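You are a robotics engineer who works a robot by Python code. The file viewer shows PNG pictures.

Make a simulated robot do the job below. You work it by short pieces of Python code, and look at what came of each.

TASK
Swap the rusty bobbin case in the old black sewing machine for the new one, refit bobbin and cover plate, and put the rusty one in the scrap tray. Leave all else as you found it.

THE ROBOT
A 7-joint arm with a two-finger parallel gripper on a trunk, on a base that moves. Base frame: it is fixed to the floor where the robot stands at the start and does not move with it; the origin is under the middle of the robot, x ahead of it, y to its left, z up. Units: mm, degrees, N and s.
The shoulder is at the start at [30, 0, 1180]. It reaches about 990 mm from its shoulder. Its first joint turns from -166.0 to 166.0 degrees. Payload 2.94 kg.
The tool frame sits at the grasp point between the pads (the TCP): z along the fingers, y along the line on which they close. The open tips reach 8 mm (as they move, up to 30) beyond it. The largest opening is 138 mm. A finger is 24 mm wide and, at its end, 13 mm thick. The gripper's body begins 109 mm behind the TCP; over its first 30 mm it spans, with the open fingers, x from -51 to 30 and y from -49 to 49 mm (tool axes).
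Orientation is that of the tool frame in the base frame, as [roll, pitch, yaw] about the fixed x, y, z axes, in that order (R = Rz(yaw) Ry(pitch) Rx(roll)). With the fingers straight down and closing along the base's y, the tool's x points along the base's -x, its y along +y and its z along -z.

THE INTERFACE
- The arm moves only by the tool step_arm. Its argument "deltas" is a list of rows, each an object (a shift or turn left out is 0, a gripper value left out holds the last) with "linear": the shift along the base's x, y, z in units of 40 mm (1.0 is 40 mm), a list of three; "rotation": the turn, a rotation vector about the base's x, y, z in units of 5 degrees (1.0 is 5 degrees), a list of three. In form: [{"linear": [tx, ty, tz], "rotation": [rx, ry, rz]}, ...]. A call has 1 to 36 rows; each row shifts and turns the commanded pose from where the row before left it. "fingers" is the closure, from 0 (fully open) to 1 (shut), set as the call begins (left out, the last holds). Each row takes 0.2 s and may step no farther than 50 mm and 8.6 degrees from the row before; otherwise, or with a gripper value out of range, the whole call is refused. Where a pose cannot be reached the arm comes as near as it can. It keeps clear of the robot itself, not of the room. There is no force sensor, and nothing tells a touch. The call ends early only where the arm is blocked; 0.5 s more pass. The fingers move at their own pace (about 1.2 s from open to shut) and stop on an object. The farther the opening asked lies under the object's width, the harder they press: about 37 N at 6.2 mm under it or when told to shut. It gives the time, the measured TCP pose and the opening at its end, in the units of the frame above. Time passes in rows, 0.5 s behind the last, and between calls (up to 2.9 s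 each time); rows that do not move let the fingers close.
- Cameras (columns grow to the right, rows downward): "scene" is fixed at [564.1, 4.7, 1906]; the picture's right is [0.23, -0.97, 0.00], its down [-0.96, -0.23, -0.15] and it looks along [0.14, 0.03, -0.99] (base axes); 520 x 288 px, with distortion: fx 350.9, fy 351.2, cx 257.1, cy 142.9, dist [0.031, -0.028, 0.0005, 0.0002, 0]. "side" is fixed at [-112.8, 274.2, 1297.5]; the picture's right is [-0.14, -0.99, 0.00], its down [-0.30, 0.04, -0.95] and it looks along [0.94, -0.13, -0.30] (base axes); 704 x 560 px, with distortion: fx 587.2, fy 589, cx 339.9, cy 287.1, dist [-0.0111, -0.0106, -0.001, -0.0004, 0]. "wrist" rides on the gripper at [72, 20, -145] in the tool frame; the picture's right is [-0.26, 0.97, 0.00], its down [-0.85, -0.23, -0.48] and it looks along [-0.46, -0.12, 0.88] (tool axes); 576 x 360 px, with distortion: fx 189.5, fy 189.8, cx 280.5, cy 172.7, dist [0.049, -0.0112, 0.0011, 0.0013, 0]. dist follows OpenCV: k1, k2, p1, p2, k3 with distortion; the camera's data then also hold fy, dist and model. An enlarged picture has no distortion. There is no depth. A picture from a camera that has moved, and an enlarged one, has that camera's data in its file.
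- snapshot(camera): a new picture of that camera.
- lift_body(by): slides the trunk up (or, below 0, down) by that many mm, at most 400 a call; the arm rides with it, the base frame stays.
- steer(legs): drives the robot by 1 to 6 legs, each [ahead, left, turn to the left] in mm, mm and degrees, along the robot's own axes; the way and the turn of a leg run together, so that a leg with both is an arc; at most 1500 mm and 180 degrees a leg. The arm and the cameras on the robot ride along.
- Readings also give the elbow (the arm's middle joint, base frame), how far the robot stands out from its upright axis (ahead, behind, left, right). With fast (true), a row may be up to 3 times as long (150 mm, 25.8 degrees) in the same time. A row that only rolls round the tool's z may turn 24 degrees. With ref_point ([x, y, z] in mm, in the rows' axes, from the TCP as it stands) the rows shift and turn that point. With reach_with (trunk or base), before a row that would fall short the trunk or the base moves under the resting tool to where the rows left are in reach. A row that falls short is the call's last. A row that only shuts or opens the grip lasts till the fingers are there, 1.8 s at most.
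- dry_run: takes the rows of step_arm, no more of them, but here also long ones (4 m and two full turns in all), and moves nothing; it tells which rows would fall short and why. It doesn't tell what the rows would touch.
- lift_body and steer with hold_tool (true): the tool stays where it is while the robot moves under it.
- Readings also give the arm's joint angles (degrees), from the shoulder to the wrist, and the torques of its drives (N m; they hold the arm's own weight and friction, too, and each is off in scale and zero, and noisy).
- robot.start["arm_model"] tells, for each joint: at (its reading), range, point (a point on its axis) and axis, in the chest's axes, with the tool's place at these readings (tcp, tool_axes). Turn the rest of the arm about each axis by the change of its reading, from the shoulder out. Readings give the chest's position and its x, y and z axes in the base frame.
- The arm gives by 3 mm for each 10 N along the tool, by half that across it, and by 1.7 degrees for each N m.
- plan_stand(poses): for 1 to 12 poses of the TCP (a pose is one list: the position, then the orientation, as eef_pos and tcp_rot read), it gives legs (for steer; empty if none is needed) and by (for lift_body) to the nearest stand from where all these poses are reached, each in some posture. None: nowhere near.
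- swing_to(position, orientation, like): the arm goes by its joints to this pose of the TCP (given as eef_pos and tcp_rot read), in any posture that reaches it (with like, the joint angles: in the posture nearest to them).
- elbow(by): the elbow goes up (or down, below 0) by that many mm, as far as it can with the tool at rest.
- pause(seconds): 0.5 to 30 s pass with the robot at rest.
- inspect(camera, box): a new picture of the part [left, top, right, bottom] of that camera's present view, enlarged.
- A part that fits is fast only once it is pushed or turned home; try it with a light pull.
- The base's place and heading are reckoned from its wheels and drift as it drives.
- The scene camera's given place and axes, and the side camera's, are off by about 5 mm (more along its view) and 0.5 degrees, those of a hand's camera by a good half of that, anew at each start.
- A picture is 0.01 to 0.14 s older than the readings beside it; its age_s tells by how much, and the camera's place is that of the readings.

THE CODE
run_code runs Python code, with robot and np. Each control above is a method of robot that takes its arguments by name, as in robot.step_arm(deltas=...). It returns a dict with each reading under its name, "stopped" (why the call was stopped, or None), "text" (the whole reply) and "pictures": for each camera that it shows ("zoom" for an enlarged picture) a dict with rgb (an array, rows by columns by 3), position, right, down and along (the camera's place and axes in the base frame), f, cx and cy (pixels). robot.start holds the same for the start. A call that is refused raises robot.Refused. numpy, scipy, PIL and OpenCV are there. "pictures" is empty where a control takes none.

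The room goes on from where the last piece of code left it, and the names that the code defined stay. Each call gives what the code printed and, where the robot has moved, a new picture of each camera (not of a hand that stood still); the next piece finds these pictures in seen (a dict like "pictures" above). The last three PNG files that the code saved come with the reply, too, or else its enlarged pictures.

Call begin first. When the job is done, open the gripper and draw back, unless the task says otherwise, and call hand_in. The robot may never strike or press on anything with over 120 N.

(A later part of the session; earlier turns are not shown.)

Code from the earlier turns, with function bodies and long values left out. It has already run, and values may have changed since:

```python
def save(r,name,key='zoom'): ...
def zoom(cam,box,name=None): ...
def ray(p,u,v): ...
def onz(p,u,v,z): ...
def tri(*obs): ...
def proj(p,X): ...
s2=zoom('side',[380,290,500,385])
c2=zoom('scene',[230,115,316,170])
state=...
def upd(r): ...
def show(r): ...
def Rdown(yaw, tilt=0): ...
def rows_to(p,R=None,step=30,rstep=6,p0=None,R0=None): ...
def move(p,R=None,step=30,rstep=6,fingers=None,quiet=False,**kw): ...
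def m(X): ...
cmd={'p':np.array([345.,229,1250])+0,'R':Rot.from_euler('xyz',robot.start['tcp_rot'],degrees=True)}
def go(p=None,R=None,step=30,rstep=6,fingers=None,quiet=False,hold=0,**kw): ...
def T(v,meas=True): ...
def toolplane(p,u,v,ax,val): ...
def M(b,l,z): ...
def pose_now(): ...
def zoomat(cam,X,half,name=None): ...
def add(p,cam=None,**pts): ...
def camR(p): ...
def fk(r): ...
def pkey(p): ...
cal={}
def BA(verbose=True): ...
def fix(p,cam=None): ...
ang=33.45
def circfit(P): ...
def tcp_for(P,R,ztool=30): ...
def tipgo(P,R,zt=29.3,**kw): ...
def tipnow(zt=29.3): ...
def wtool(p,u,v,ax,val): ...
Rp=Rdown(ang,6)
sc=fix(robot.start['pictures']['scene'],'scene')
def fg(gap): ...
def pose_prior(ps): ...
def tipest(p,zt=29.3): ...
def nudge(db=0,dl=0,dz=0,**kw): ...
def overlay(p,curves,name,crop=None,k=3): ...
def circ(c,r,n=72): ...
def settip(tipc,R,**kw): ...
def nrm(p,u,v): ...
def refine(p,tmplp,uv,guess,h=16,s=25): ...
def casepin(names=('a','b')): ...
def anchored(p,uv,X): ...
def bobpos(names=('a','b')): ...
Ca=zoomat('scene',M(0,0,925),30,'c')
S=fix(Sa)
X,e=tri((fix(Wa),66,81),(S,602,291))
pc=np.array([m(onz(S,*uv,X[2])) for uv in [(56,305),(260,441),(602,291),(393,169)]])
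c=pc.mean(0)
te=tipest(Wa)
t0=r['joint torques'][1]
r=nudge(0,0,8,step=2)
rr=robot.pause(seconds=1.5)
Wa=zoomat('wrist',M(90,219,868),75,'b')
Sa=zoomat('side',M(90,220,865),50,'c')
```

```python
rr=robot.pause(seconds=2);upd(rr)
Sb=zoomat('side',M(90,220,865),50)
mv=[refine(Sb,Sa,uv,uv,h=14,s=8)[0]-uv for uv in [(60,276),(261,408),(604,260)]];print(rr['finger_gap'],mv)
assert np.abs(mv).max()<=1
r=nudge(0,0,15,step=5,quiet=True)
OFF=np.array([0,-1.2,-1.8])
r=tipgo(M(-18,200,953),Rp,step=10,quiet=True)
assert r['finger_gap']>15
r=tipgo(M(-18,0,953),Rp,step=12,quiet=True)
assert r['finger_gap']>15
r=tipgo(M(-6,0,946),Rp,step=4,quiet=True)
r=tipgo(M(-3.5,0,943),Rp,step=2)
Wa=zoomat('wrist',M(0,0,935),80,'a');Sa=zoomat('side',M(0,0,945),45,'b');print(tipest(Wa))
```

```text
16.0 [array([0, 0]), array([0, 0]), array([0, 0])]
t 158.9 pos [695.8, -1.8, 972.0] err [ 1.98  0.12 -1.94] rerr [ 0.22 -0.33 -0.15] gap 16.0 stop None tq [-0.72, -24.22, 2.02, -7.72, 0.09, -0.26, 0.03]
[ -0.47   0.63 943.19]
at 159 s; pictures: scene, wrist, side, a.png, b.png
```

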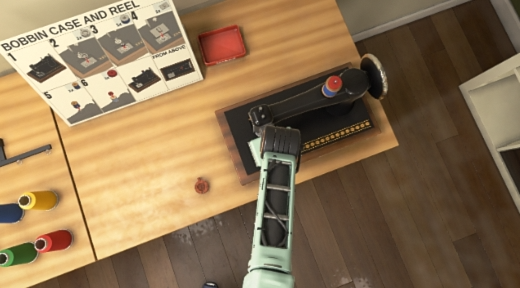

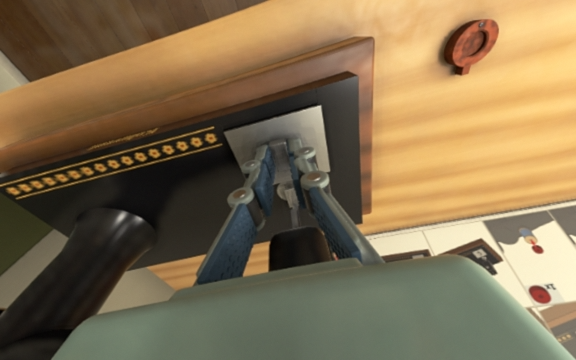

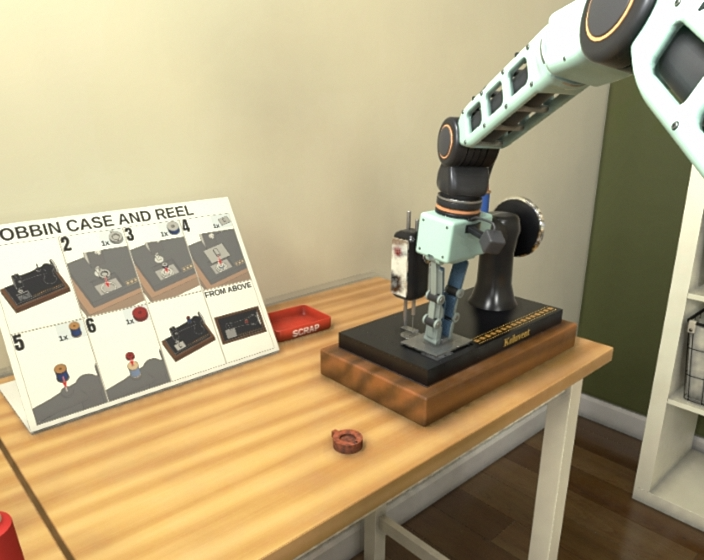

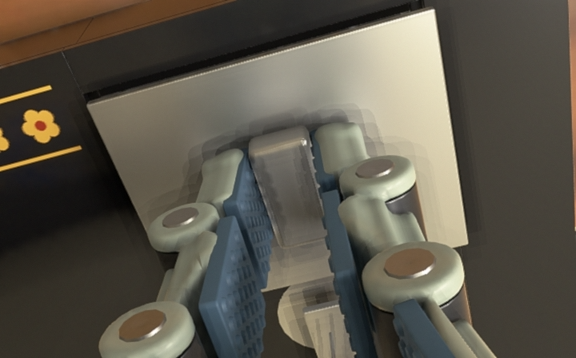

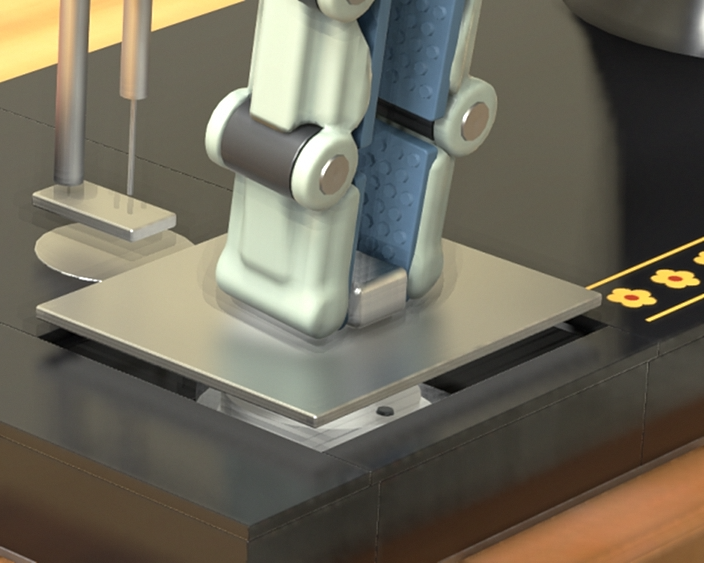

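```python
Wpt,Spt=Wa,Sa
pw={'FR':(87,105),'FL':(435,10),'BL':(468,244)};ps={'FR':(601,295),'FL':(316,419),'BL':(37,310)}
def platepos(names=('a','b')):
    Wa=zoomat('wrist',M(0,0,935),80,names[0]);Sa=zoomat('side',M(0,0,945),45,names[1])
    up,mp=refine(Wa,Wpt,(41,125),proj(fix(Wa),cal['X']['f1']),h=20,s=12)
    W,sh=anchored(Wa,up,cal['X']['f1']);S=fix(Sa)
    dw=np.array([Wa['cx']-Wpt['cx'],Wa['cy']-Wpt['cy']])
    g=proj(S,T([0,0,29.3]))-proj(S,Ptip0)+[378,290];us,ms=refine(Sa,Spt,(378,290),g,h=30,s=20);ds=us-[378,290]
    D=[]
    for k in pw:
        X,e=tri((W,*(pw[k]+dw)),(S,*(ps[k]+ds)));d=m(X)-m(cal['X'][k]);D.append(d);print('  ',k,d,e)
    D=np.array(D);yaw=np.degrees(((D[0,0]-D[1,0])/88.6+(D[2,1]-D[1,1])/70.9)/2)
    c=(D[0]+D[2])/2;print('plate',c,'yaw',round(yaw,2),np.round([mp,ms],2),sh,'tip',tipest(Wa));return Wa,Sa,c,yaw
Ptip0=T([0,0,29.3])
Wa,Sa,pp,yw=platepos((None,None))
```

```text
FR [0.67 1.33 7.04] [0.03 0.03]
   FL [0.85 1.58 6.9 ] [0.38 0.38]
   BL [1.22 1.35 5.77] [0.36 0.36]
plate [0.95 1.34 6.41] yaw -0.15 [1. 1.] [-0.45  0.32 -0.31] tip [ -0.47   0.63 943.19]
at 159 s; pictures: 449_zoom.png, 451_zoom.png
```

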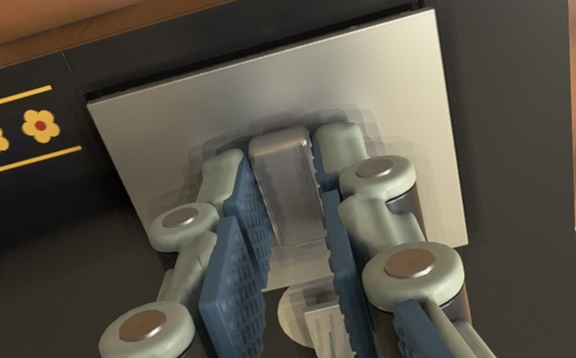

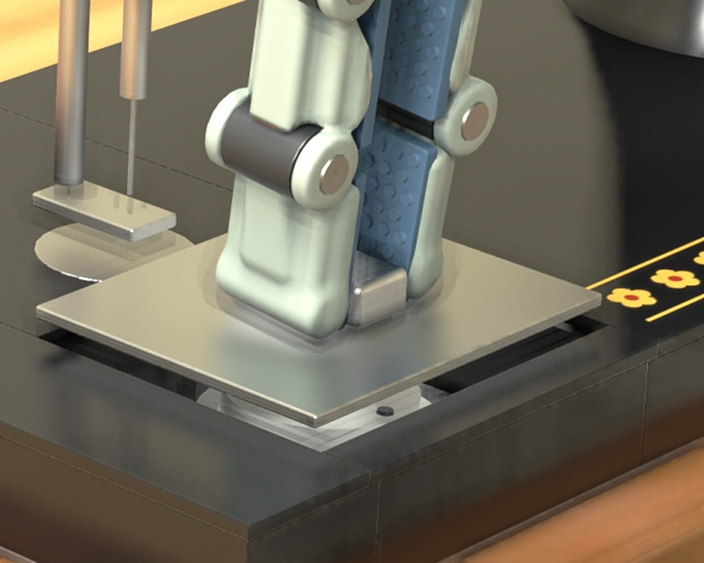

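```python
import io,contextlib
for i in range(12):
    e=-pp[:2]
    ok=np.abs(e).max()<0.5
    dz=-1.5 if ok else (-1.2 if pp[2]>5 else 0)
    r=nudge(0.55*e[0],0.55*e[1],dz)
    with contextlib.redirect_stdout(io.StringIO()): Wa,Sa,pp,yw=platepos()
    print('   plate',pp,round(yw,2))
    if pp[2]<0.6 or r['joint torques'][1]>-21.8: break
```

```text
t 159.3 pos [696.2, -2.4, 970.7] err [ 2.41  0.43 -2.04] rerr [ 0.22 -0.33 -0.15] gap 16.0 stop None tq [-0.7, -24.17, 2.01, -7.77, 0.08, -0.31, 0.07]
   plate [0.63 0.5  5.07] -0.13
t 160.0 pos [694.6, -3.6, 969.6] err [ 0.95 -0.35 -1.94] rerr [ 0.22 -0.33 -0.15] gap 16.0 stop None tq [-1.07, -23.81, 1.9, -8.18, 0.02, -0.32, 0.07]
   plate [-0.74 -0.14  4.01] -0.11
t 160.2 pos [694.7, -3.6, 969.5] err [ 0.75 -0.64 -2.04] rerr [ 0.22 -0.33 -0.15] gap 16.0 stop None tq [-0.8, -23.86, 2.05, -7.94, 0.09, -0.23, 0.04]
   plate [-0.83 -0.09  4.01] -0.13
t 160.6 pos [696.4, -3.1, 969.9] err [ 2.09 -0.44 -1.64] rerr [ 0.22 -0.33 -0.15] gap 16.0 stop None tq [-1.22, -23.64, 2.01, -8.18, 0.11, -0.15, 0.01]
   plate [ 0.47 -0.89  4.48] -0.15
t 161.2 pos [696.3, -3.5, 970.4] err [ 2.48 -1.1  -1.14] rerr [ 0.22 -0.33 -0.15] gap 16.0 stop None tq [-0.95, -23.8, 2.01, -8.1, 0.08, -0.31, 0.05]
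   plate [ 0.33 -0.5   3.97] -0.13
t 161.7 pos [695.2, -2.2, 969.5] err [ 1.69  0.07 -2.04] rerr [ 0.22 -0.33 -0.15] gap 16.0 stop None tq [-1.11, -24.35, 1.87, -7.78, 0.03, -0.27, 0.07]
   plate [-0.23  0.75  3.2 ] -0.14
t 162.4 pos [695.4, -3.8, 969.7] err [ 1.55 -1.26 -1.84] rerr [ 0.22 -0.33 -0.15] gap 16.0 stop None tq [-0.98, -23.41, 2.0, -8.11, 0.06, -0.28, 0.07]
   plate [-0.17 -0.5   3.9 ] -0.17
t 162.9 pos [696.1, -3.4, 968.1] err [ 2.33 -1.14 -1.94] rerr [ 0.22 -0.33 -0.15] gap 16.0 stop None tq [-0.97, -24.09, 1.93, -7.78, 0.07, -0.27, 0.03]
   plate [-0.13 -0.5   1.9 ] -0.1
t 163.3 pos [694.6, -1.8, 967.1] err [ 0.92  0.19 -1.44] rerr [ 0.14 -0.39 -0.16] gap 16.0 stop None tq [-1.24, -22.53, 1.9, -7.52, 0.17, -0.04, 0.02]
   plate [0.39 0.41 1.37] -0.09
t 163.9 pos [695.7, -2.9, 965.0] err [ 2.07 -0.6  -2.04] rerr [ 0.22 -0.33 -0.15] gap 16.0 stop None tq [-0.78, -23.38, 2.26, -6.46, 0.38, 0.16, 0.03]
   plate [ 0.81 -0.28 -0.92] -0.11
at 164 s; pictures: scene, wrist, side, a.png, b.png
```

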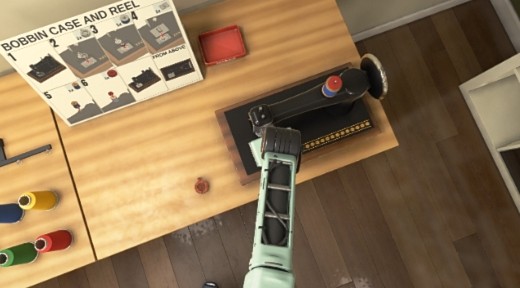

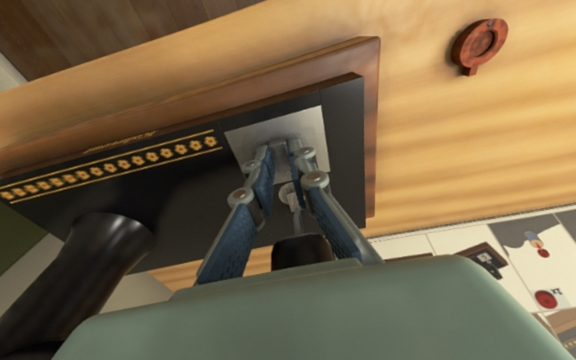

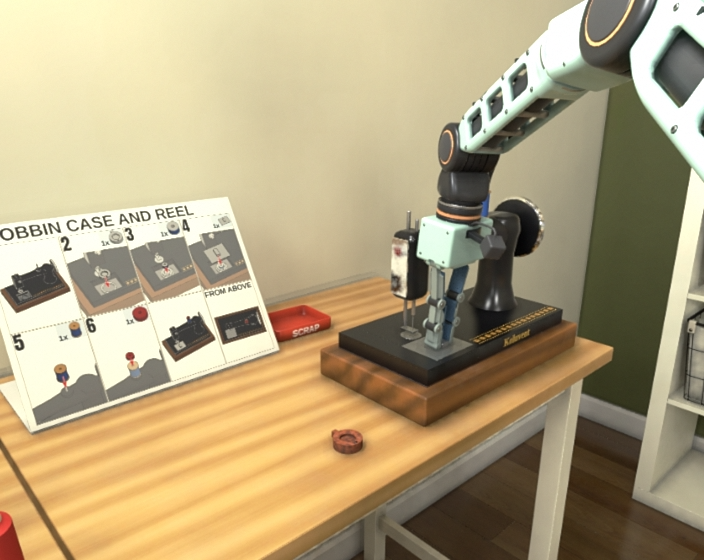

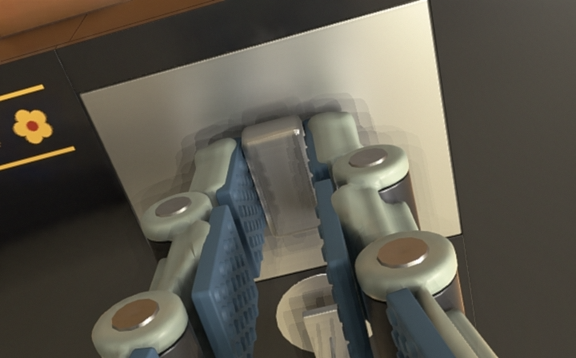

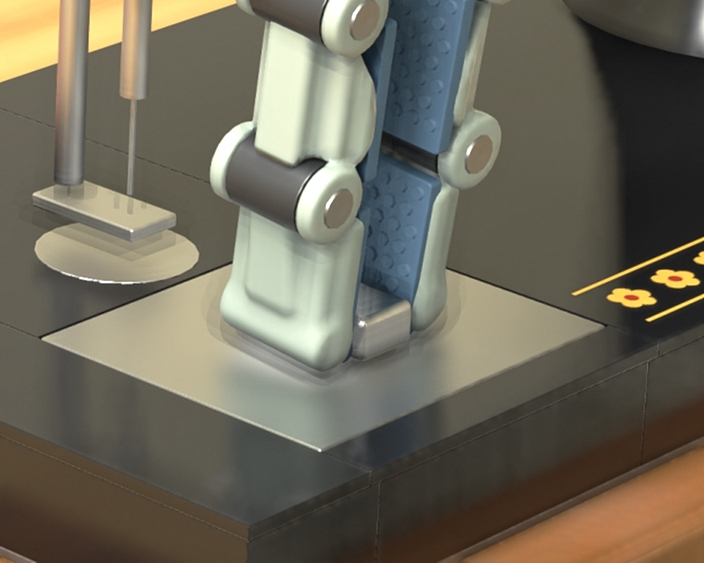

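```python
r=go(fingers=fg(30),hold=2)
r=nudge(-2,0,14,step=4,quiet=True)
r=tipgo(M(-30,0,975),Rdown(ang,10),step=10,quiet=True)
r=tipgo(M(-30,215,975),Rdown(ang,10),step=25,fingers=fg(56))
sA=zoom('side',[380,290,500,385],'a');cA=zoom('scene',[230,115,316,170],'b')
for k,uv in dict(BR=(339,245),FR=(548,321),FL=(336,414),knob=(365,317)).items(): print('side',k,refine(sA,s2,uv,uv,h=14,s=8)[0]-uv)
for k,uv in dict(BR=(289,87),FR=(337,211),FL=(180,270),BL=(132,145)).items(): print('scene',k,refine(cA,c2,uv,uv,h=12,s=8)[0]-uv)
Ct=zoom('scene',[180,10,270,80],'c');Ct['cam']='scene'
```

```text
t 164.8 pos [695.3, -1.9, 966.5] err [ 1.67  0.4  -0.54] rerr [ 0.22 -0.33 -0.15] gap 29.7 stop None tq [-0.7, -21.89, 1.73, -7.25, -0.05, -0.18, 0.03]
t 169.6 pos [552.4, 162.9, 1003.5] err [ 0.89  1.16 -2.15] rerr [-0.19 -0.25 -0.1 ] gap 55.8 stop None tq [-0.7, -16.79, 2.05, -7.01, 0.1, -0.24, 0.01]
side BR [0 0]
side FR [0 0]
side FL [0 0]
side knob [0 0]
scene BR [0 0]
scene FR [0 0]
scene FL [0 0]
scene BL [0 0]
at 170 s; pictures: scene, wrist, side, a.png, b.png, c.png
```

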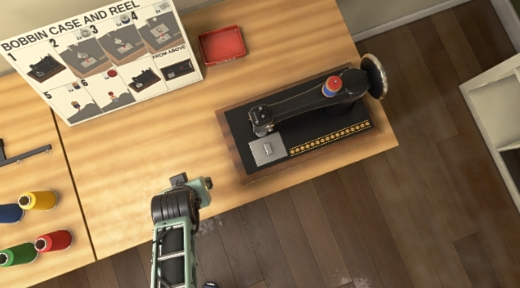

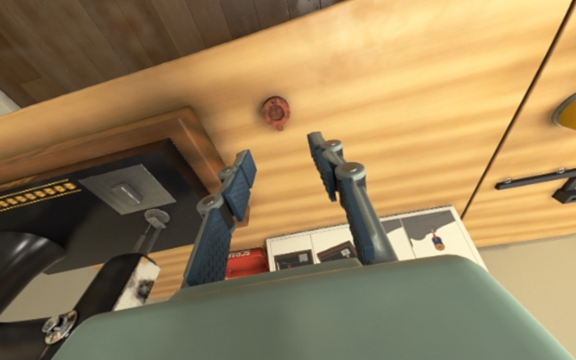

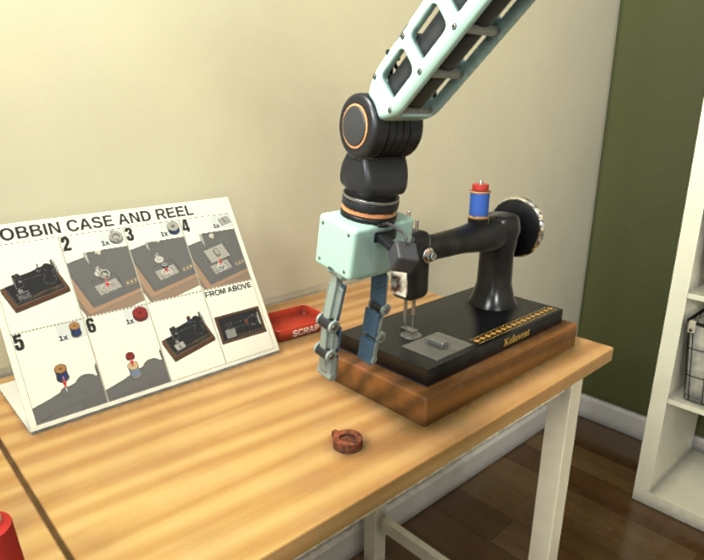

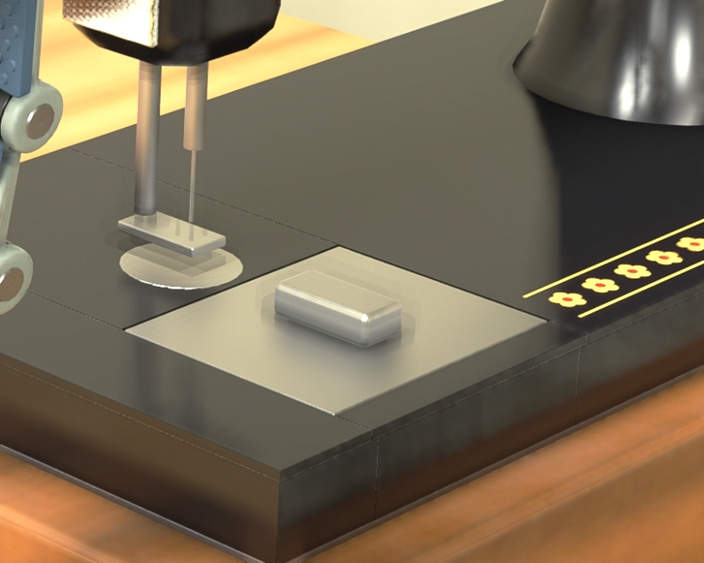

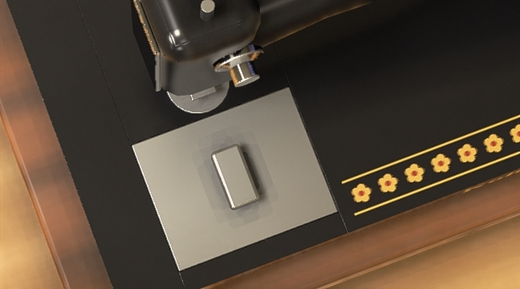

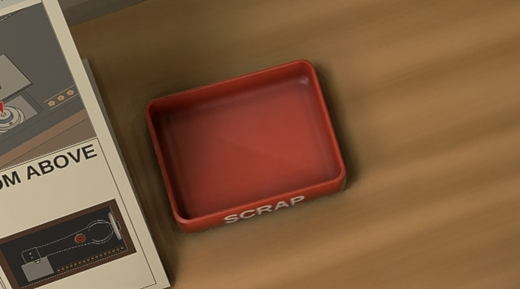

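```python
Rs=Rdown(ang,25)
OFF=np.array([0,-0.5,-1.8])
r=tipgo(M(-24,215,895),Rs,step=12,rstep=3)
Wa=zoomat('wrist',M(-28,215,874),48,'a');Sa=zoomat('side',M(-28,215,870),36,'b');print(tipest(Wa))
St=zoom('side',[255,290,345,350],'c');St['cam']='side'
```

```text
t 171.4 pos [551.6, 159.0, 920.8] err [ 1.17 -1.33 -2.55] rerr [-0.06 -0.4  -0.08] gap 55.8 stop None tq [-1.42, -16.67, 1.77, -5.05, 0.05, -0.8, 0.08]
[-23.35 214.36 895.03]
at 171 s; pictures: scene, wrist, side, a.png, b.png, c.png
```

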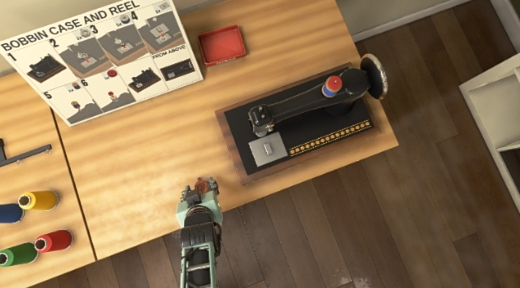

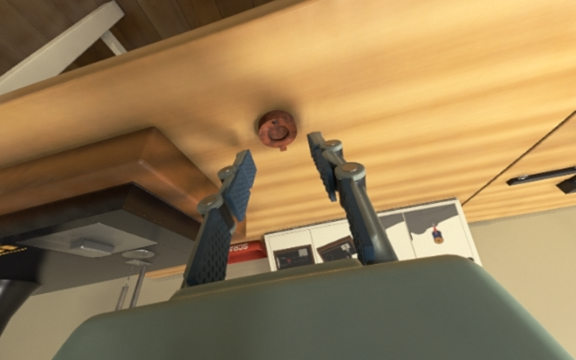

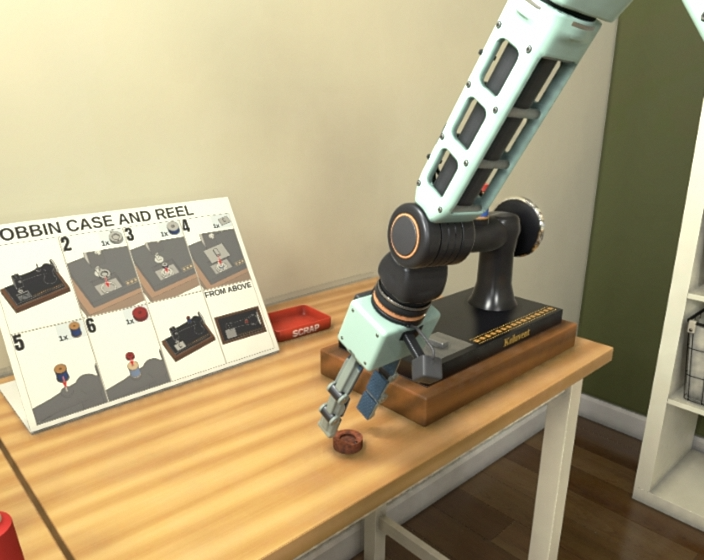

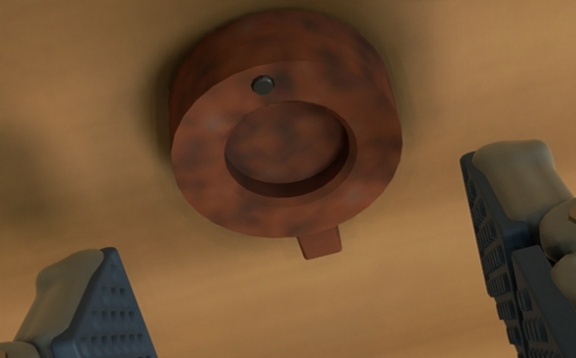

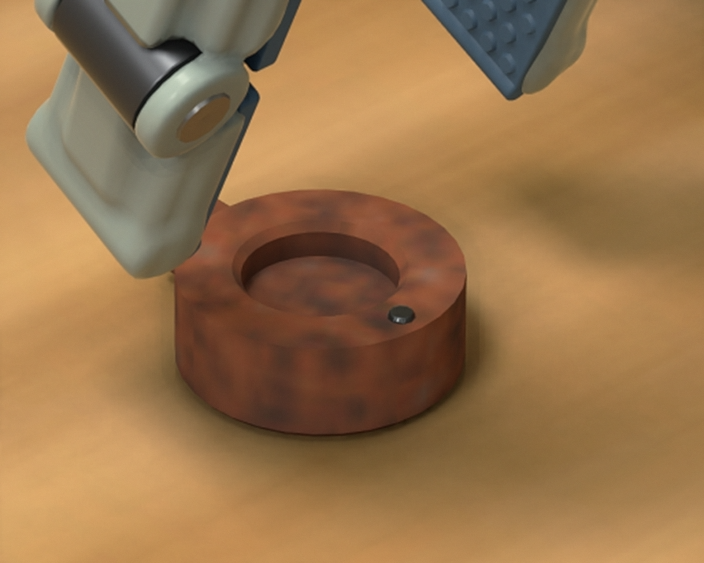

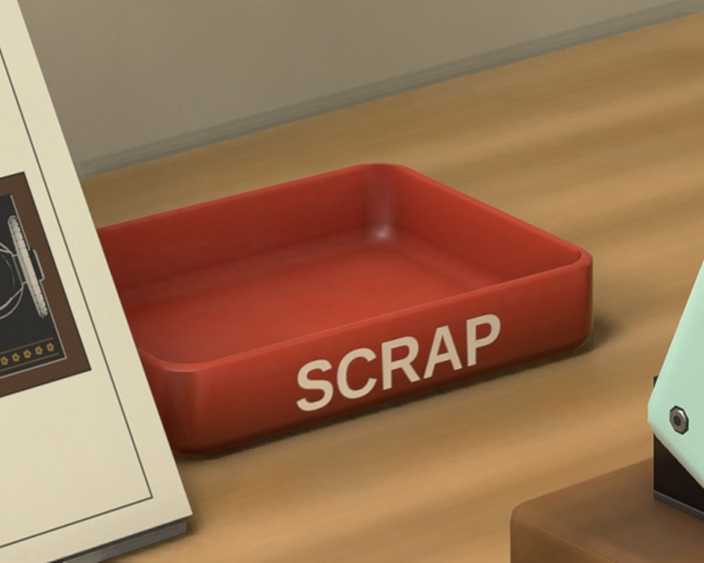

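```python
X,e=tri((fix(Wa),262,84),(fix(Sa),401,313));print('pin',m(X),e)
cc=circfit([m(onz(fix(Wa),*u,X[2]-0.5)) for u in [(172,160),(402,140),(285,60),(280,237)]]);print(cc)
te=tipest(Wa)
r=nudge(cc[0][0]+2-te[0],cc[0][1]-te[1],867.3-te[2],step=4);print(tipnow())
r=go(fingers=fg(36),hold=3)
scrap_tip=tipest(zoomat('wrist',M(-28,215,874),48));print(scrap_tip)
r=nudge(0,0,10,step=3)
rr=robot.pause(seconds=1);upd(rr);print(rr['finger_gap'])
Sa=zoomat('side',M(-28,215,880),36,'b')
S,C=fix(St),fix(Ct)
for n,a,b in [('BR',(381,164),(310,62)),('FR',(590,257),(344,181)),('FL',(176,368),(181,221))]:
    X,e=tri((S,*a),(C,*b));print(n,m(X),e)
print([m(onz(C,*uv,887)) for uv in [(148,104),(310,62),(344,181),(181,221)]])
sd=fix(robot.start['pictures']['side'],'side')
for n,a,b in [('card top R',(229,197),(167,-8)),('card bottom R',(279,350),(204,80))]:
    X,e=tri((sd,*a),(sc,*b));print(n,m(X),e)
print('robot',m([-0.7,-1,0]))
```

```text
pin [-44.18 215.18 873.97] [0.15 0.15]
(array([-28.01, 215.26]), np.float64(19.74422169100898), array([-0.03, -0.03,  0.03,  0.03]))
t 173.1 pos [547.5, 159.6, 892.5] err [-0.21 -0.02 -3.12] rerr [-0.12 -0.32 -0.18] gap 55.8 stop None tq [-1.13, -17.39, 1.7, -4.95, -0.05, -0.75, 0.05]
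[-26.48 216.26 865.99]
t 174.3 pos [547.6, 159.6, 892.6] err [-0.11 -0.02 -3.02] rerr [-0.12 -0.32 -0.18] gap 39.4 stop None tq [-0.73, -16.99, 1.87, -4.68, -0.02, -0.72, 0.05]
[-26.94 216.15 866.56]
t 175.4 pos [547.3, 159.2, 902.4] err [-0.41 -0.42 -3.22] rerr [-0.12 -0.32 -0.18] gap 39.4 stop None tq [-0.39, -17.06, 2.09, -4.74, -0.02, -0.78, 0.03]
39.4
BR [398.01 -50.89 883.35] [1.34 1.34]
FR [301.13 -41.89 885.97] [1.32 1.32]
FL [314.46  79.12 884.07] [0.66 0.66]
[array([406.18,  71.37, 887.  ]), array([395.13, -51.34, 887.  ]), array([299.69, -42.64, 887.  ]), array([312.74,  78.64, 887.  ])]
card top R [ 413.07  106.57 1125.8 ] [1.96 1.96]
card bottom R [276.18 103.05 864.91] [1.74 1.74]
robot [-584.88  384.6     0.  ]
at 176 s; pictures: scene, wrist, side, b.png
```

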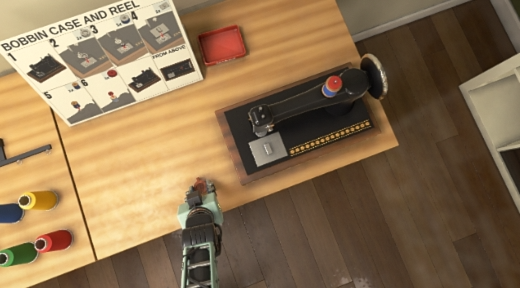

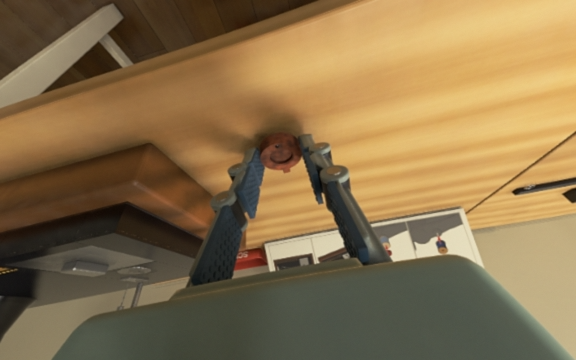

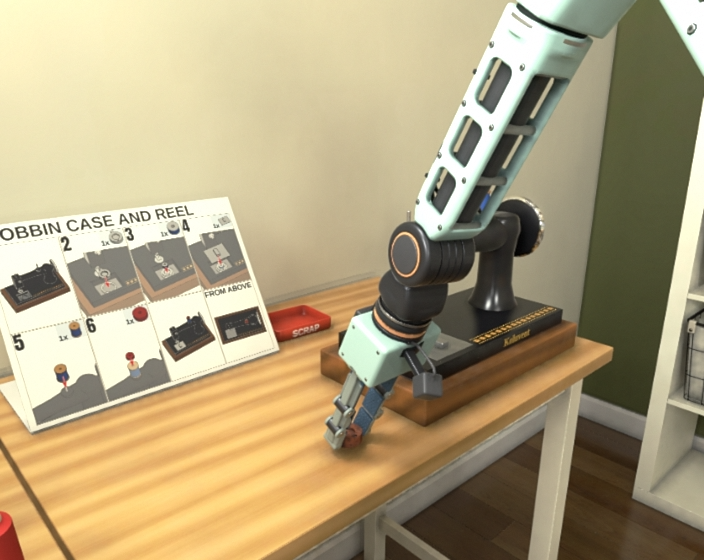

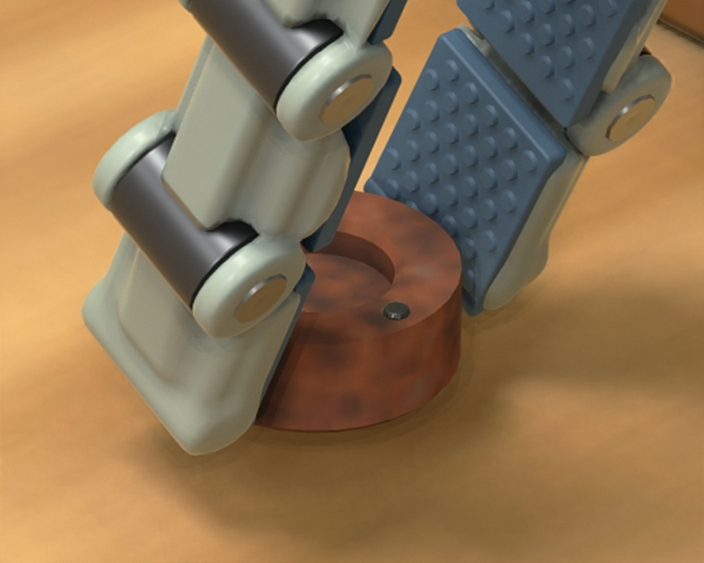

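```python
r=nudge(0,45,85,step=12,quiet=True)
def rebase(r):
    upd(r);cmd['p']=state['pos'].copy();cmd['R']=state['R'];show(r);print(r['robot x, y, heading'],r['stands out'])
r=robot.lift_body(by=45);rebase(r)
r=robot.steer(legs=[[165,0,0]]);rebase(r)
print(tipnow(),m([*r['robot x, y, heading'][:2],0]))
Rt_=Rdown(ang-20,25)
pts=[M(220,130,1000),M(290,40,990),M(353,14,930),M(353,14,868)]
rows=[];p0,R0=cmd['p'],cmd['R']
for P in pts:
    p1=tcp_for(P,Rt_,29.3);rows+=rows_to(p1,Rt_,30,6,p0,R0);p0,R0=p1,Rt_
print(len(rows),robot.dry_run(deltas=rows)['text'])
```

```text
t 179.8 pos [523.6, 196.8, 1032.9] rot [-179.7, 25.2, -146.6] gap 39.4 stopped None 
  q [-1.5, 25.9, 20.2, 118.6, -11.5, 12.6, -4.7] tq [-0.31, -15.46, 1.77, -6.35, 0.1, -0.72, 0.01] elbow [215.5, 17.6, 1533.2] chest [-0.7, -0.0, 1225.2]
[-0.7, -1.0, -0.0] [561.0, 283.0, 283.0, 283.0]
t 181.5 pos [690.8, 196.6, 1032.8] rot [-179.7, 25.2, -146.6] gap 39.4 stopped None 
  q [-1.5, 25.9, 20.3, 118.6, -11.5, 12.6, -4.7] tq [-0.4, -14.66, 1.82, -6.47, 0.08, -0.72, 0.0] elbow [379.6, 14.7, 1536.3] chest [168.6, -1.6, 1224.7]
[167.9, -0.7, 0.1] [561.0, 283.0, 283.0, 283.0]
[ 113.48  168.14 1006.29] [-444.04  291.91    0.  ]
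15 every row is in reach
at 182 s; pictures: scene, wrist, side
```

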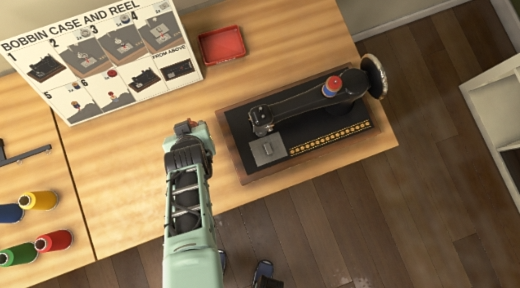

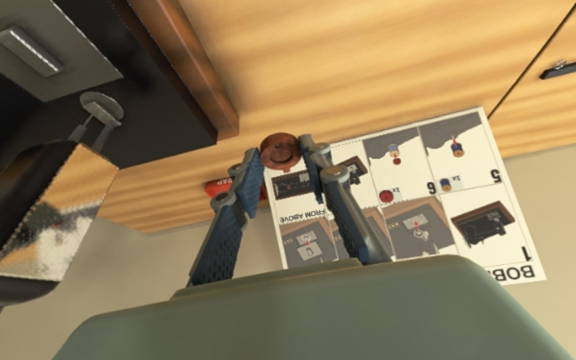

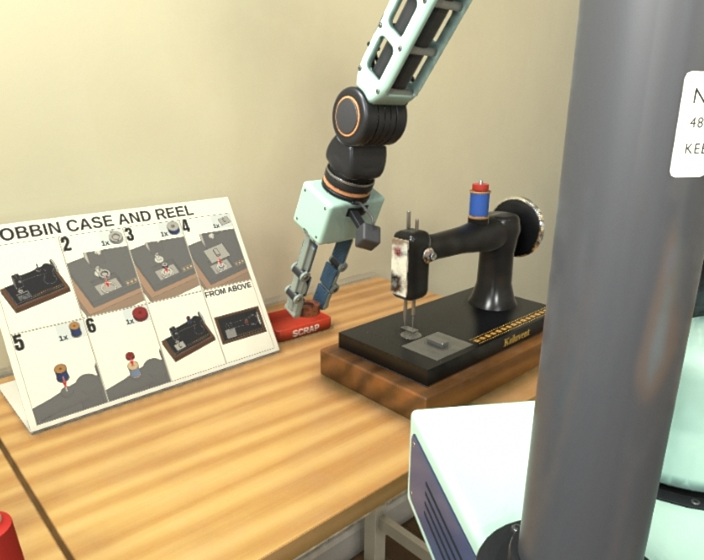

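```python
OFF=np.zeros(3)
r=tipgo(M(220,130,1005),Rt_,step=16,rstep=3)
r=tipgo(M(290,40,995),Rt_,step=14)
r=tipgo(M(350,14,945),Rt_,step=10)
print(r['elbow'],m(r['elbow']),r['joint angles'],'wrist',m(T([0,0,-272])))
Wa=zoomat('wrist',M(353,14,875),90,'a');Sa=zoomat('side',M(353,14,900),50,'b');zoom('side',[270,60,560,300],'c')
```

```text
t 183.6 pos [799.8, 228.5, 1030.3] err [ 0.64  1.15 -1.25] rerr [-0.07 -0.12 -0.19] gap 39.4 stop None tq [-1.11, -20.2, 0.05, -7.23, -0.26, -0.81, 0.08]
t 185.8 pos [907.7, 190.9, 1021.4] err [ 0.53  0.06 -0.15] rerr [ 0.02 -0.1  -0.05] gap 39.4 stop None tq [-1.27, -23.94, 0.67, -8.09, -0.23, -0.85, 0.08]
t 188.1 pos [973.6, 201.4, 970.4] err [ 2.04 -0.82 -1.15] rerr [ 0.02 -0.1  -0.05] gap 39.4 stop None tq [-1.02, -26.65, 0.62, -8.59, -0.2, -0.86, 0.09]
[538.9, 77.9, 1320.8] [ -91.16  153.   1320.8 ] [-12.5, 69.4, 6.2, 43.3, -8.8, 42.4, 5.3] wrist [ 231.22   55.99 1216.71]
at 188 s; pictures: scene, wrist, side, a.png, b.png, c.png
```

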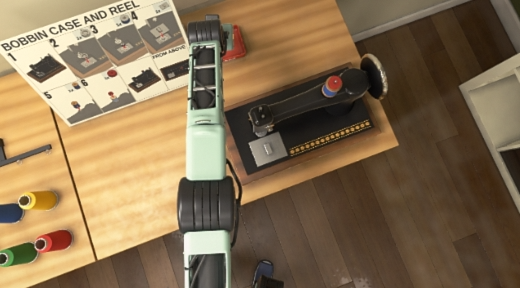

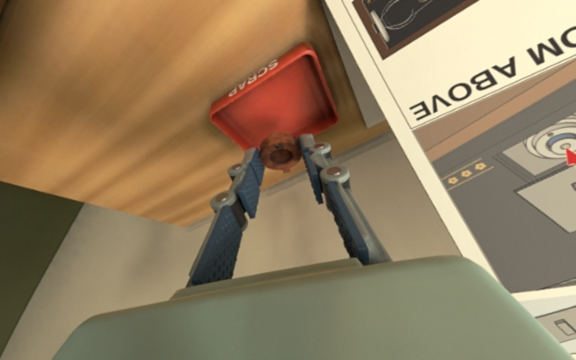

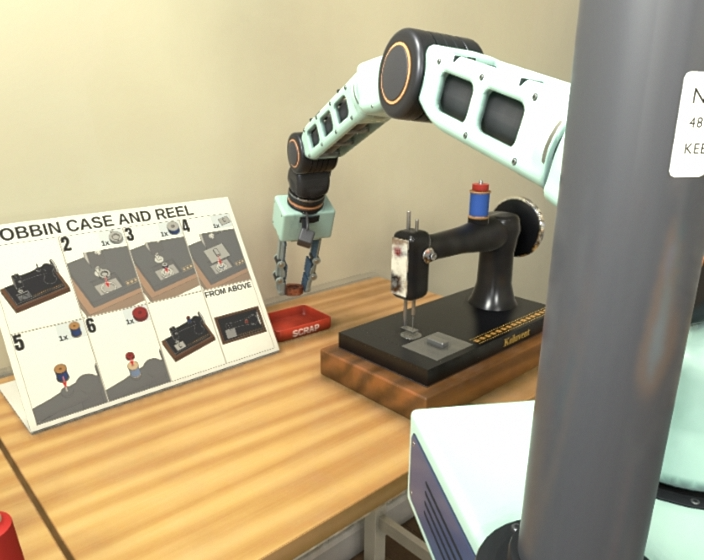

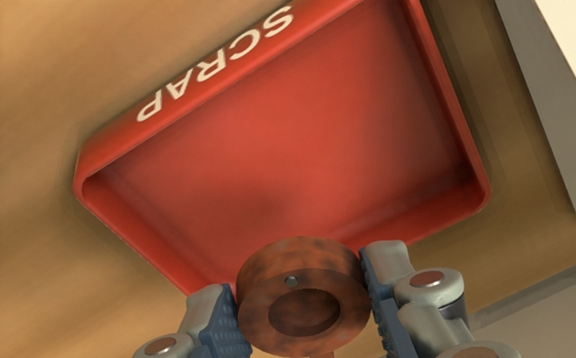

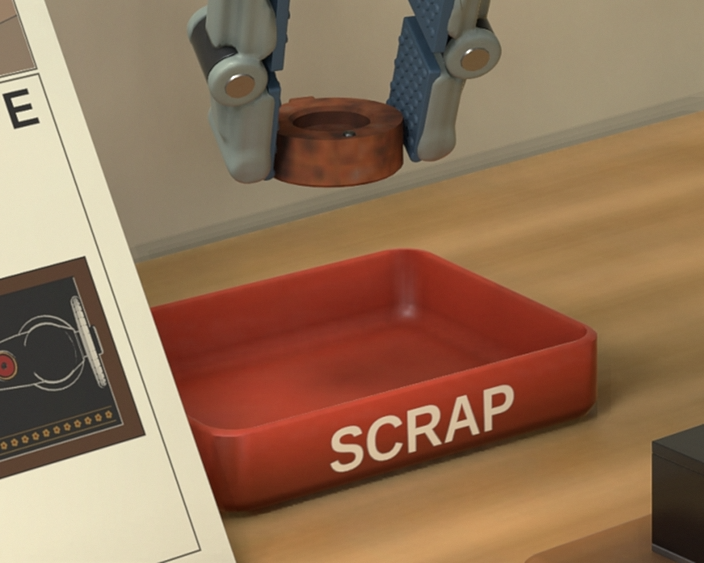

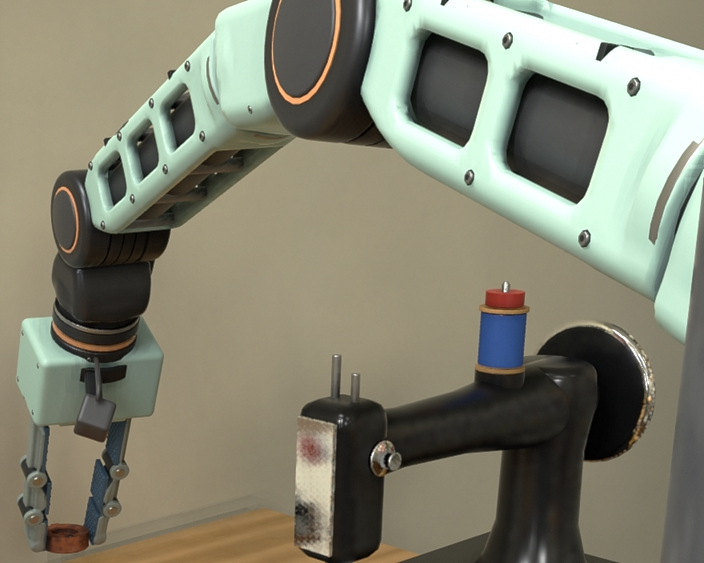

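```python
W=fix(Wa);fr,bl=m(onz(W,78,188,885)),m(onz(W,488,198,885));print(fr,bl,(fr+bl)/2)
c=(fr+bl)/2
r=tipgo(M(c[0],c[1],900),Rt_,step=8)
r=tipgo(M(c[0],c[1],875),Rt_,step=4);t0=r['joint torques'][1]
print(m(r['elbow']),tipnow())
for i in range(7):
    r=nudge(0,0,-1.5);print(tipnow())
    if r['joint torques'][1]>t0+2: break
Wa=zoomat('wrist',M(353,14,870),90,'a');Sa=zoomat('side',M(353,14,890),50,'b')
```

```text
[308.81 -44.79 885.  ] [407.8   70.82 885.  ] [358.31  13.01 885.  ]
t 189.6 pos [979.9, 205.2, 925.5] err [ 0.86 -0.77 -1.05] rerr [-0.06 -0.12 -0.09] gap 39.4 stop None tq [-1.27, -26.76, 0.66, -8.75, -0.11, -0.9, 0.09]
t 191.2 pos [978.9, 205.3, 901.1] err [-0.14 -0.67 -0.45] rerr [-0.06 -0.12 -0.09] gap 39.4 stop None tq [-0.76, -27.35, 0.78, -8.34, -0.11, -0.82, 0.02]
[ -78.33  154.47 1258.8 ] [357.84  12.45 874.57]
t 191.7 pos [978.6, 205.2, 899.6] err [-0.44 -0.77 -0.45] rerr [-0.06 -0.12 -0.09] gap 39.4 stop None tq [-0.86, -27.14, 0.73, -8.34, -0.12, -0.84, 0.06]
[357.54  12.54 873.07]
t 192.2 pos [980.3, 205.7, 898.1] err [ 1.26 -0.27 -0.45] rerr [-0.06 -0.12 -0.09] gap 39.4 stop None tq [-0.87, -26.21, 0.73, -8.77, -0.09, -0.84, 0.04]
[359.23  12.02 871.57]
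t 192.6 pos [979.0, 205.7, 897.7] err [-0.04 -0.27  0.65] rerr [-0.04 -0.22 -0.09] gap 39.4 stop None tq [-1.25, -25.1, 0.46, -8.2, -0.17, -0.83, 0.09]
[358.19  12.72 871.19]
at 193 s; pictures: scene, wrist, side, a.png, b.png
```

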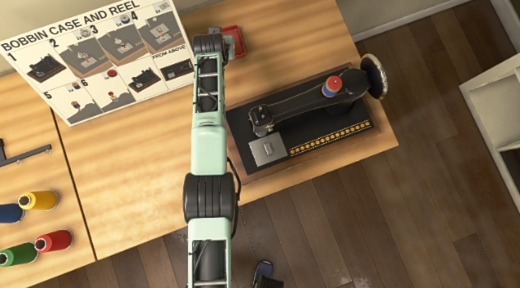

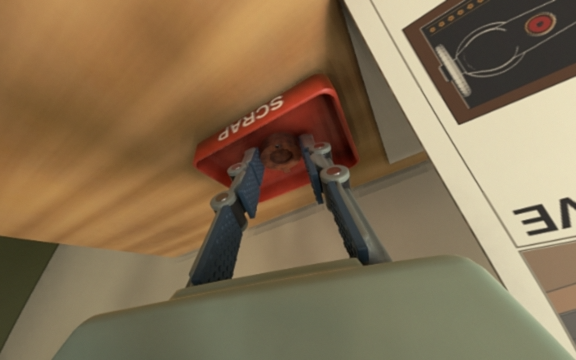

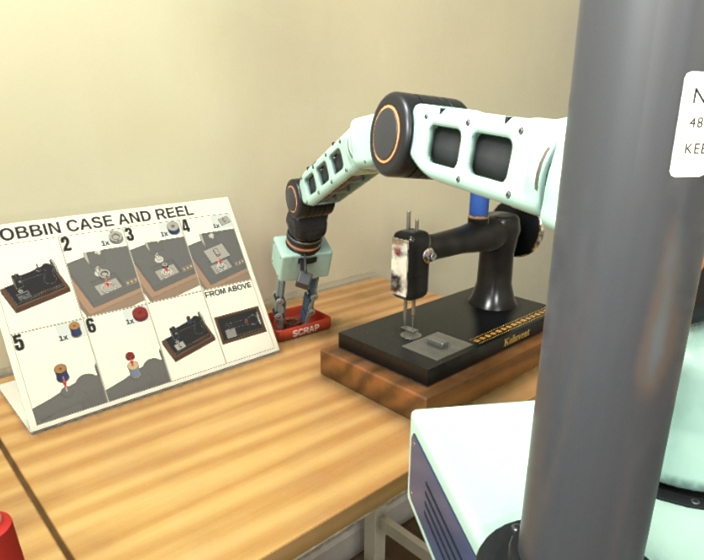

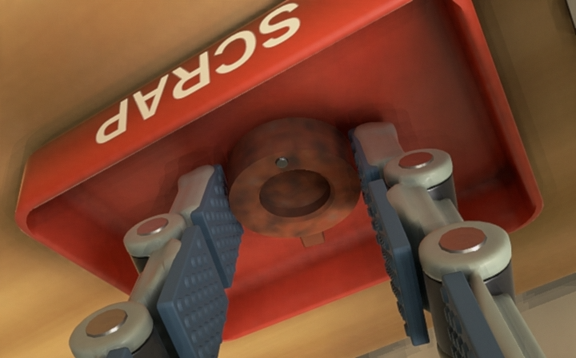

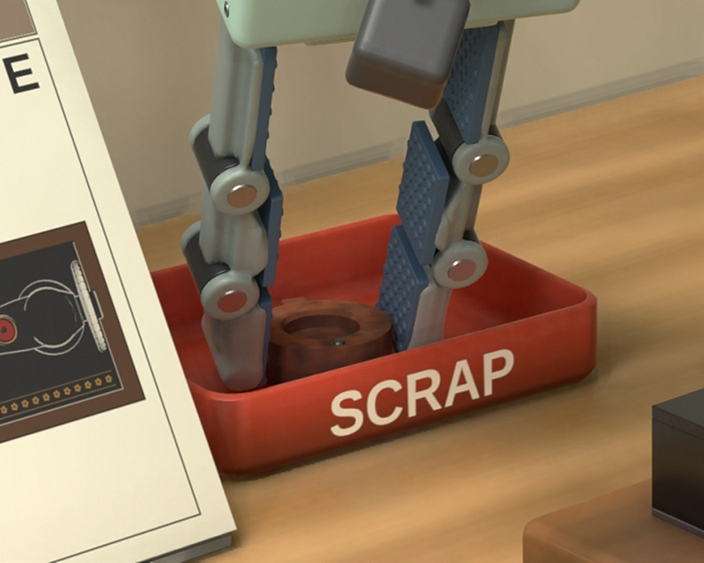

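```python
r=nudge(0,0,-0.8);print(tipnow())
r=go(fingers=fg(52),hold=2)
r=tipgo(M(c[0]-3,c[1],945),Rt_,step=8)
r=tipgo(M(290,40,1000),Rt_,step=16,quiet=True)
r=tipgo(M(220,130,1020),Rt_,step=20,quiet=True)
r=tipgo(M(90,200,1060),Rdown(ang-20,10),step=25)
r=robot.steer(legs=[[-165,0,0]]);rebase(r)
r=go(cmd['p']+[-120,40,110],Rdown(0,0),step=25,fingers=0,hold=2)
zoom('scene',[180,10,270,80],'a');zoom('side',[255,170,600,430],'b');cF=zoom('scene',[220,90,320,190],'c')
```

```text
t 192.9 pos [979.0, 205.7, 897.6] err [-0.04 -0.27  1.35] rerr [-0.04 -0.22 -0.09] gap 39.4 stop None tq [-0.91, -25.5, 0.66, -7.35, -0.06, -0.62, 0.07]
[358.19  12.72 871.09]
t 193.9 pos [979.0, 205.7, 895.5] err [-0.04 -0.27 -0.75] rerr [-0.04 -0.22 -0.09] gap 51.4 stop None tq [-0.69, -26.38, 0.66, -8.34, -0.11, -0.78, 0.04]
t 196.3 pos [976.7, 203.2, 970.4] err [ 0.16 -1.12 -1.15] rerr [-0.04 -0.22 -0.09] gap 51.4 stop None tq [-0.84, -26.26, 0.96, -8.76, -0.05, -0.68, 0.02]
t 201.1 pos [660.0, 216.2, 1086.3] err [ 0.8   0.41 -2.55] rerr [-0.05 -0.22 -0.07] gap 51.4 stop None tq [-0.38, -15.07, 0.67, -7.41, 0.01, -0.25, 0.0]
t 202.8 pos [491.9, 215.1, 1086.8] rot [-179.9, 10.2, -166.6] gap 51.4 stopped None 
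  q [-22.9, 22.2, 4.2, 106.2, -6.0, 41.9, 17.3] tq [-0.79, -15.41, 0.56, -7.09, -0.12, -0.32, 0.05] elbow [183.5, 66.8, 1544.1] chest [1.4, -1.3, 1225.2]
[2.7, -0.2, 0.0] [523.0, 283.0, 283.0, 283.0]
t 205.4 pos [372.9, 253.5, 1198.0] err [ 1.  -1.6  1.2] rerr [-0.2 -0.   0.1] gap 137.5 stop None tq [-0.66, -11.74, 0.34, -7.89, -0.07, 0.09, 0.01]
at 205 s; pictures: scene, wrist, side, a.png, b.png, c.png
```

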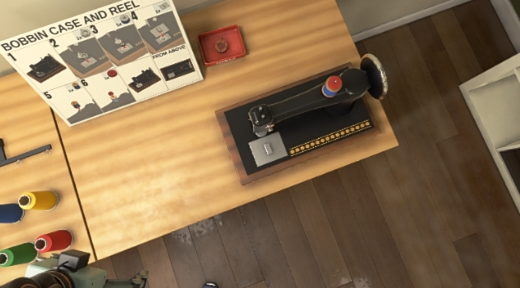

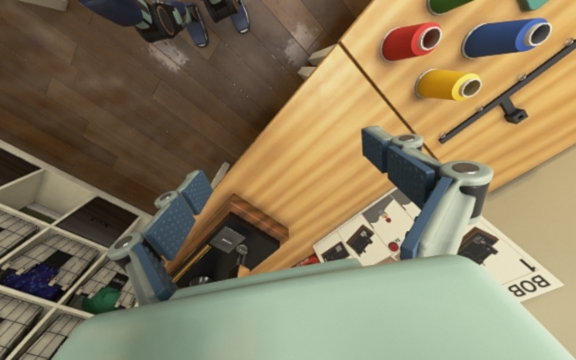

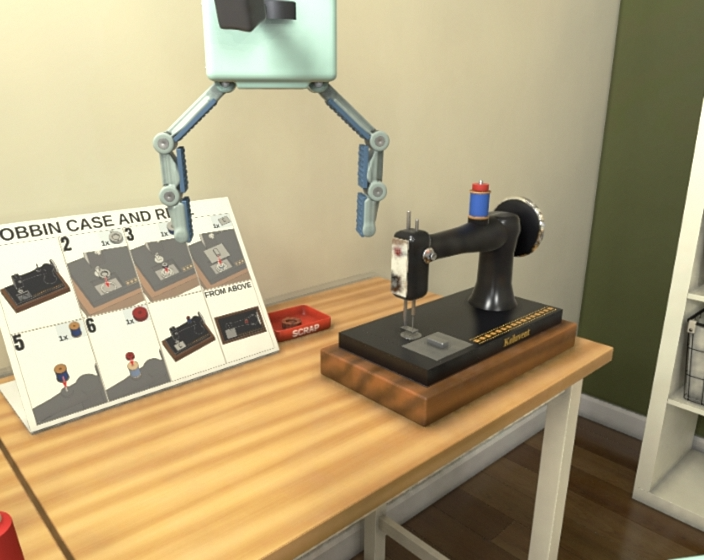

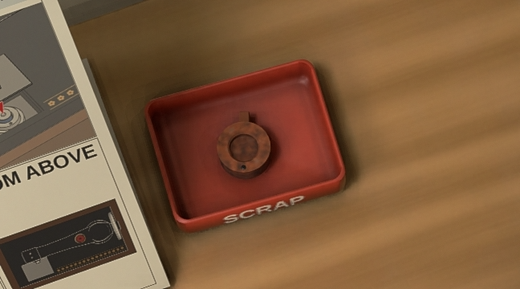

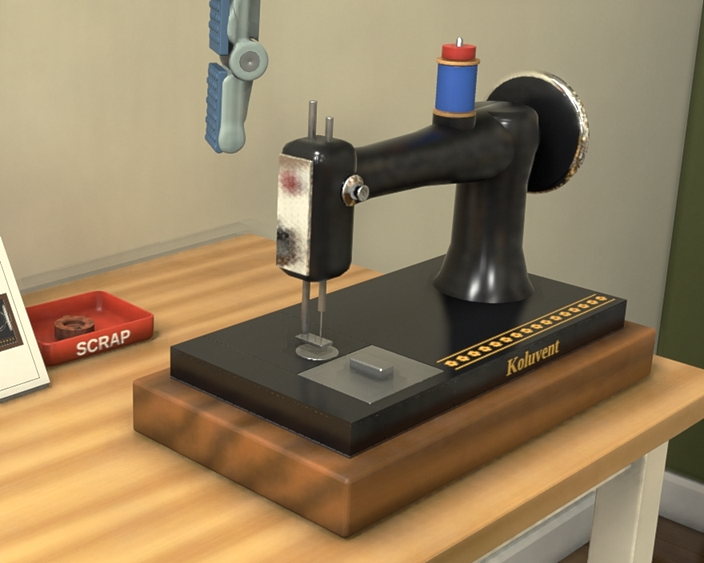

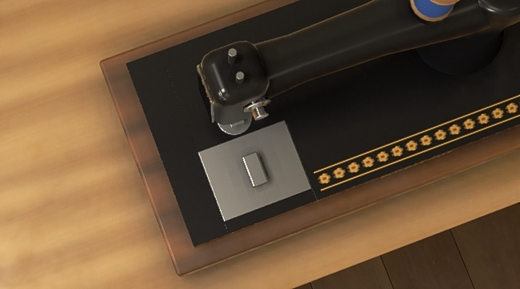

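Request:
hand_in()

```text
Handed in.
```

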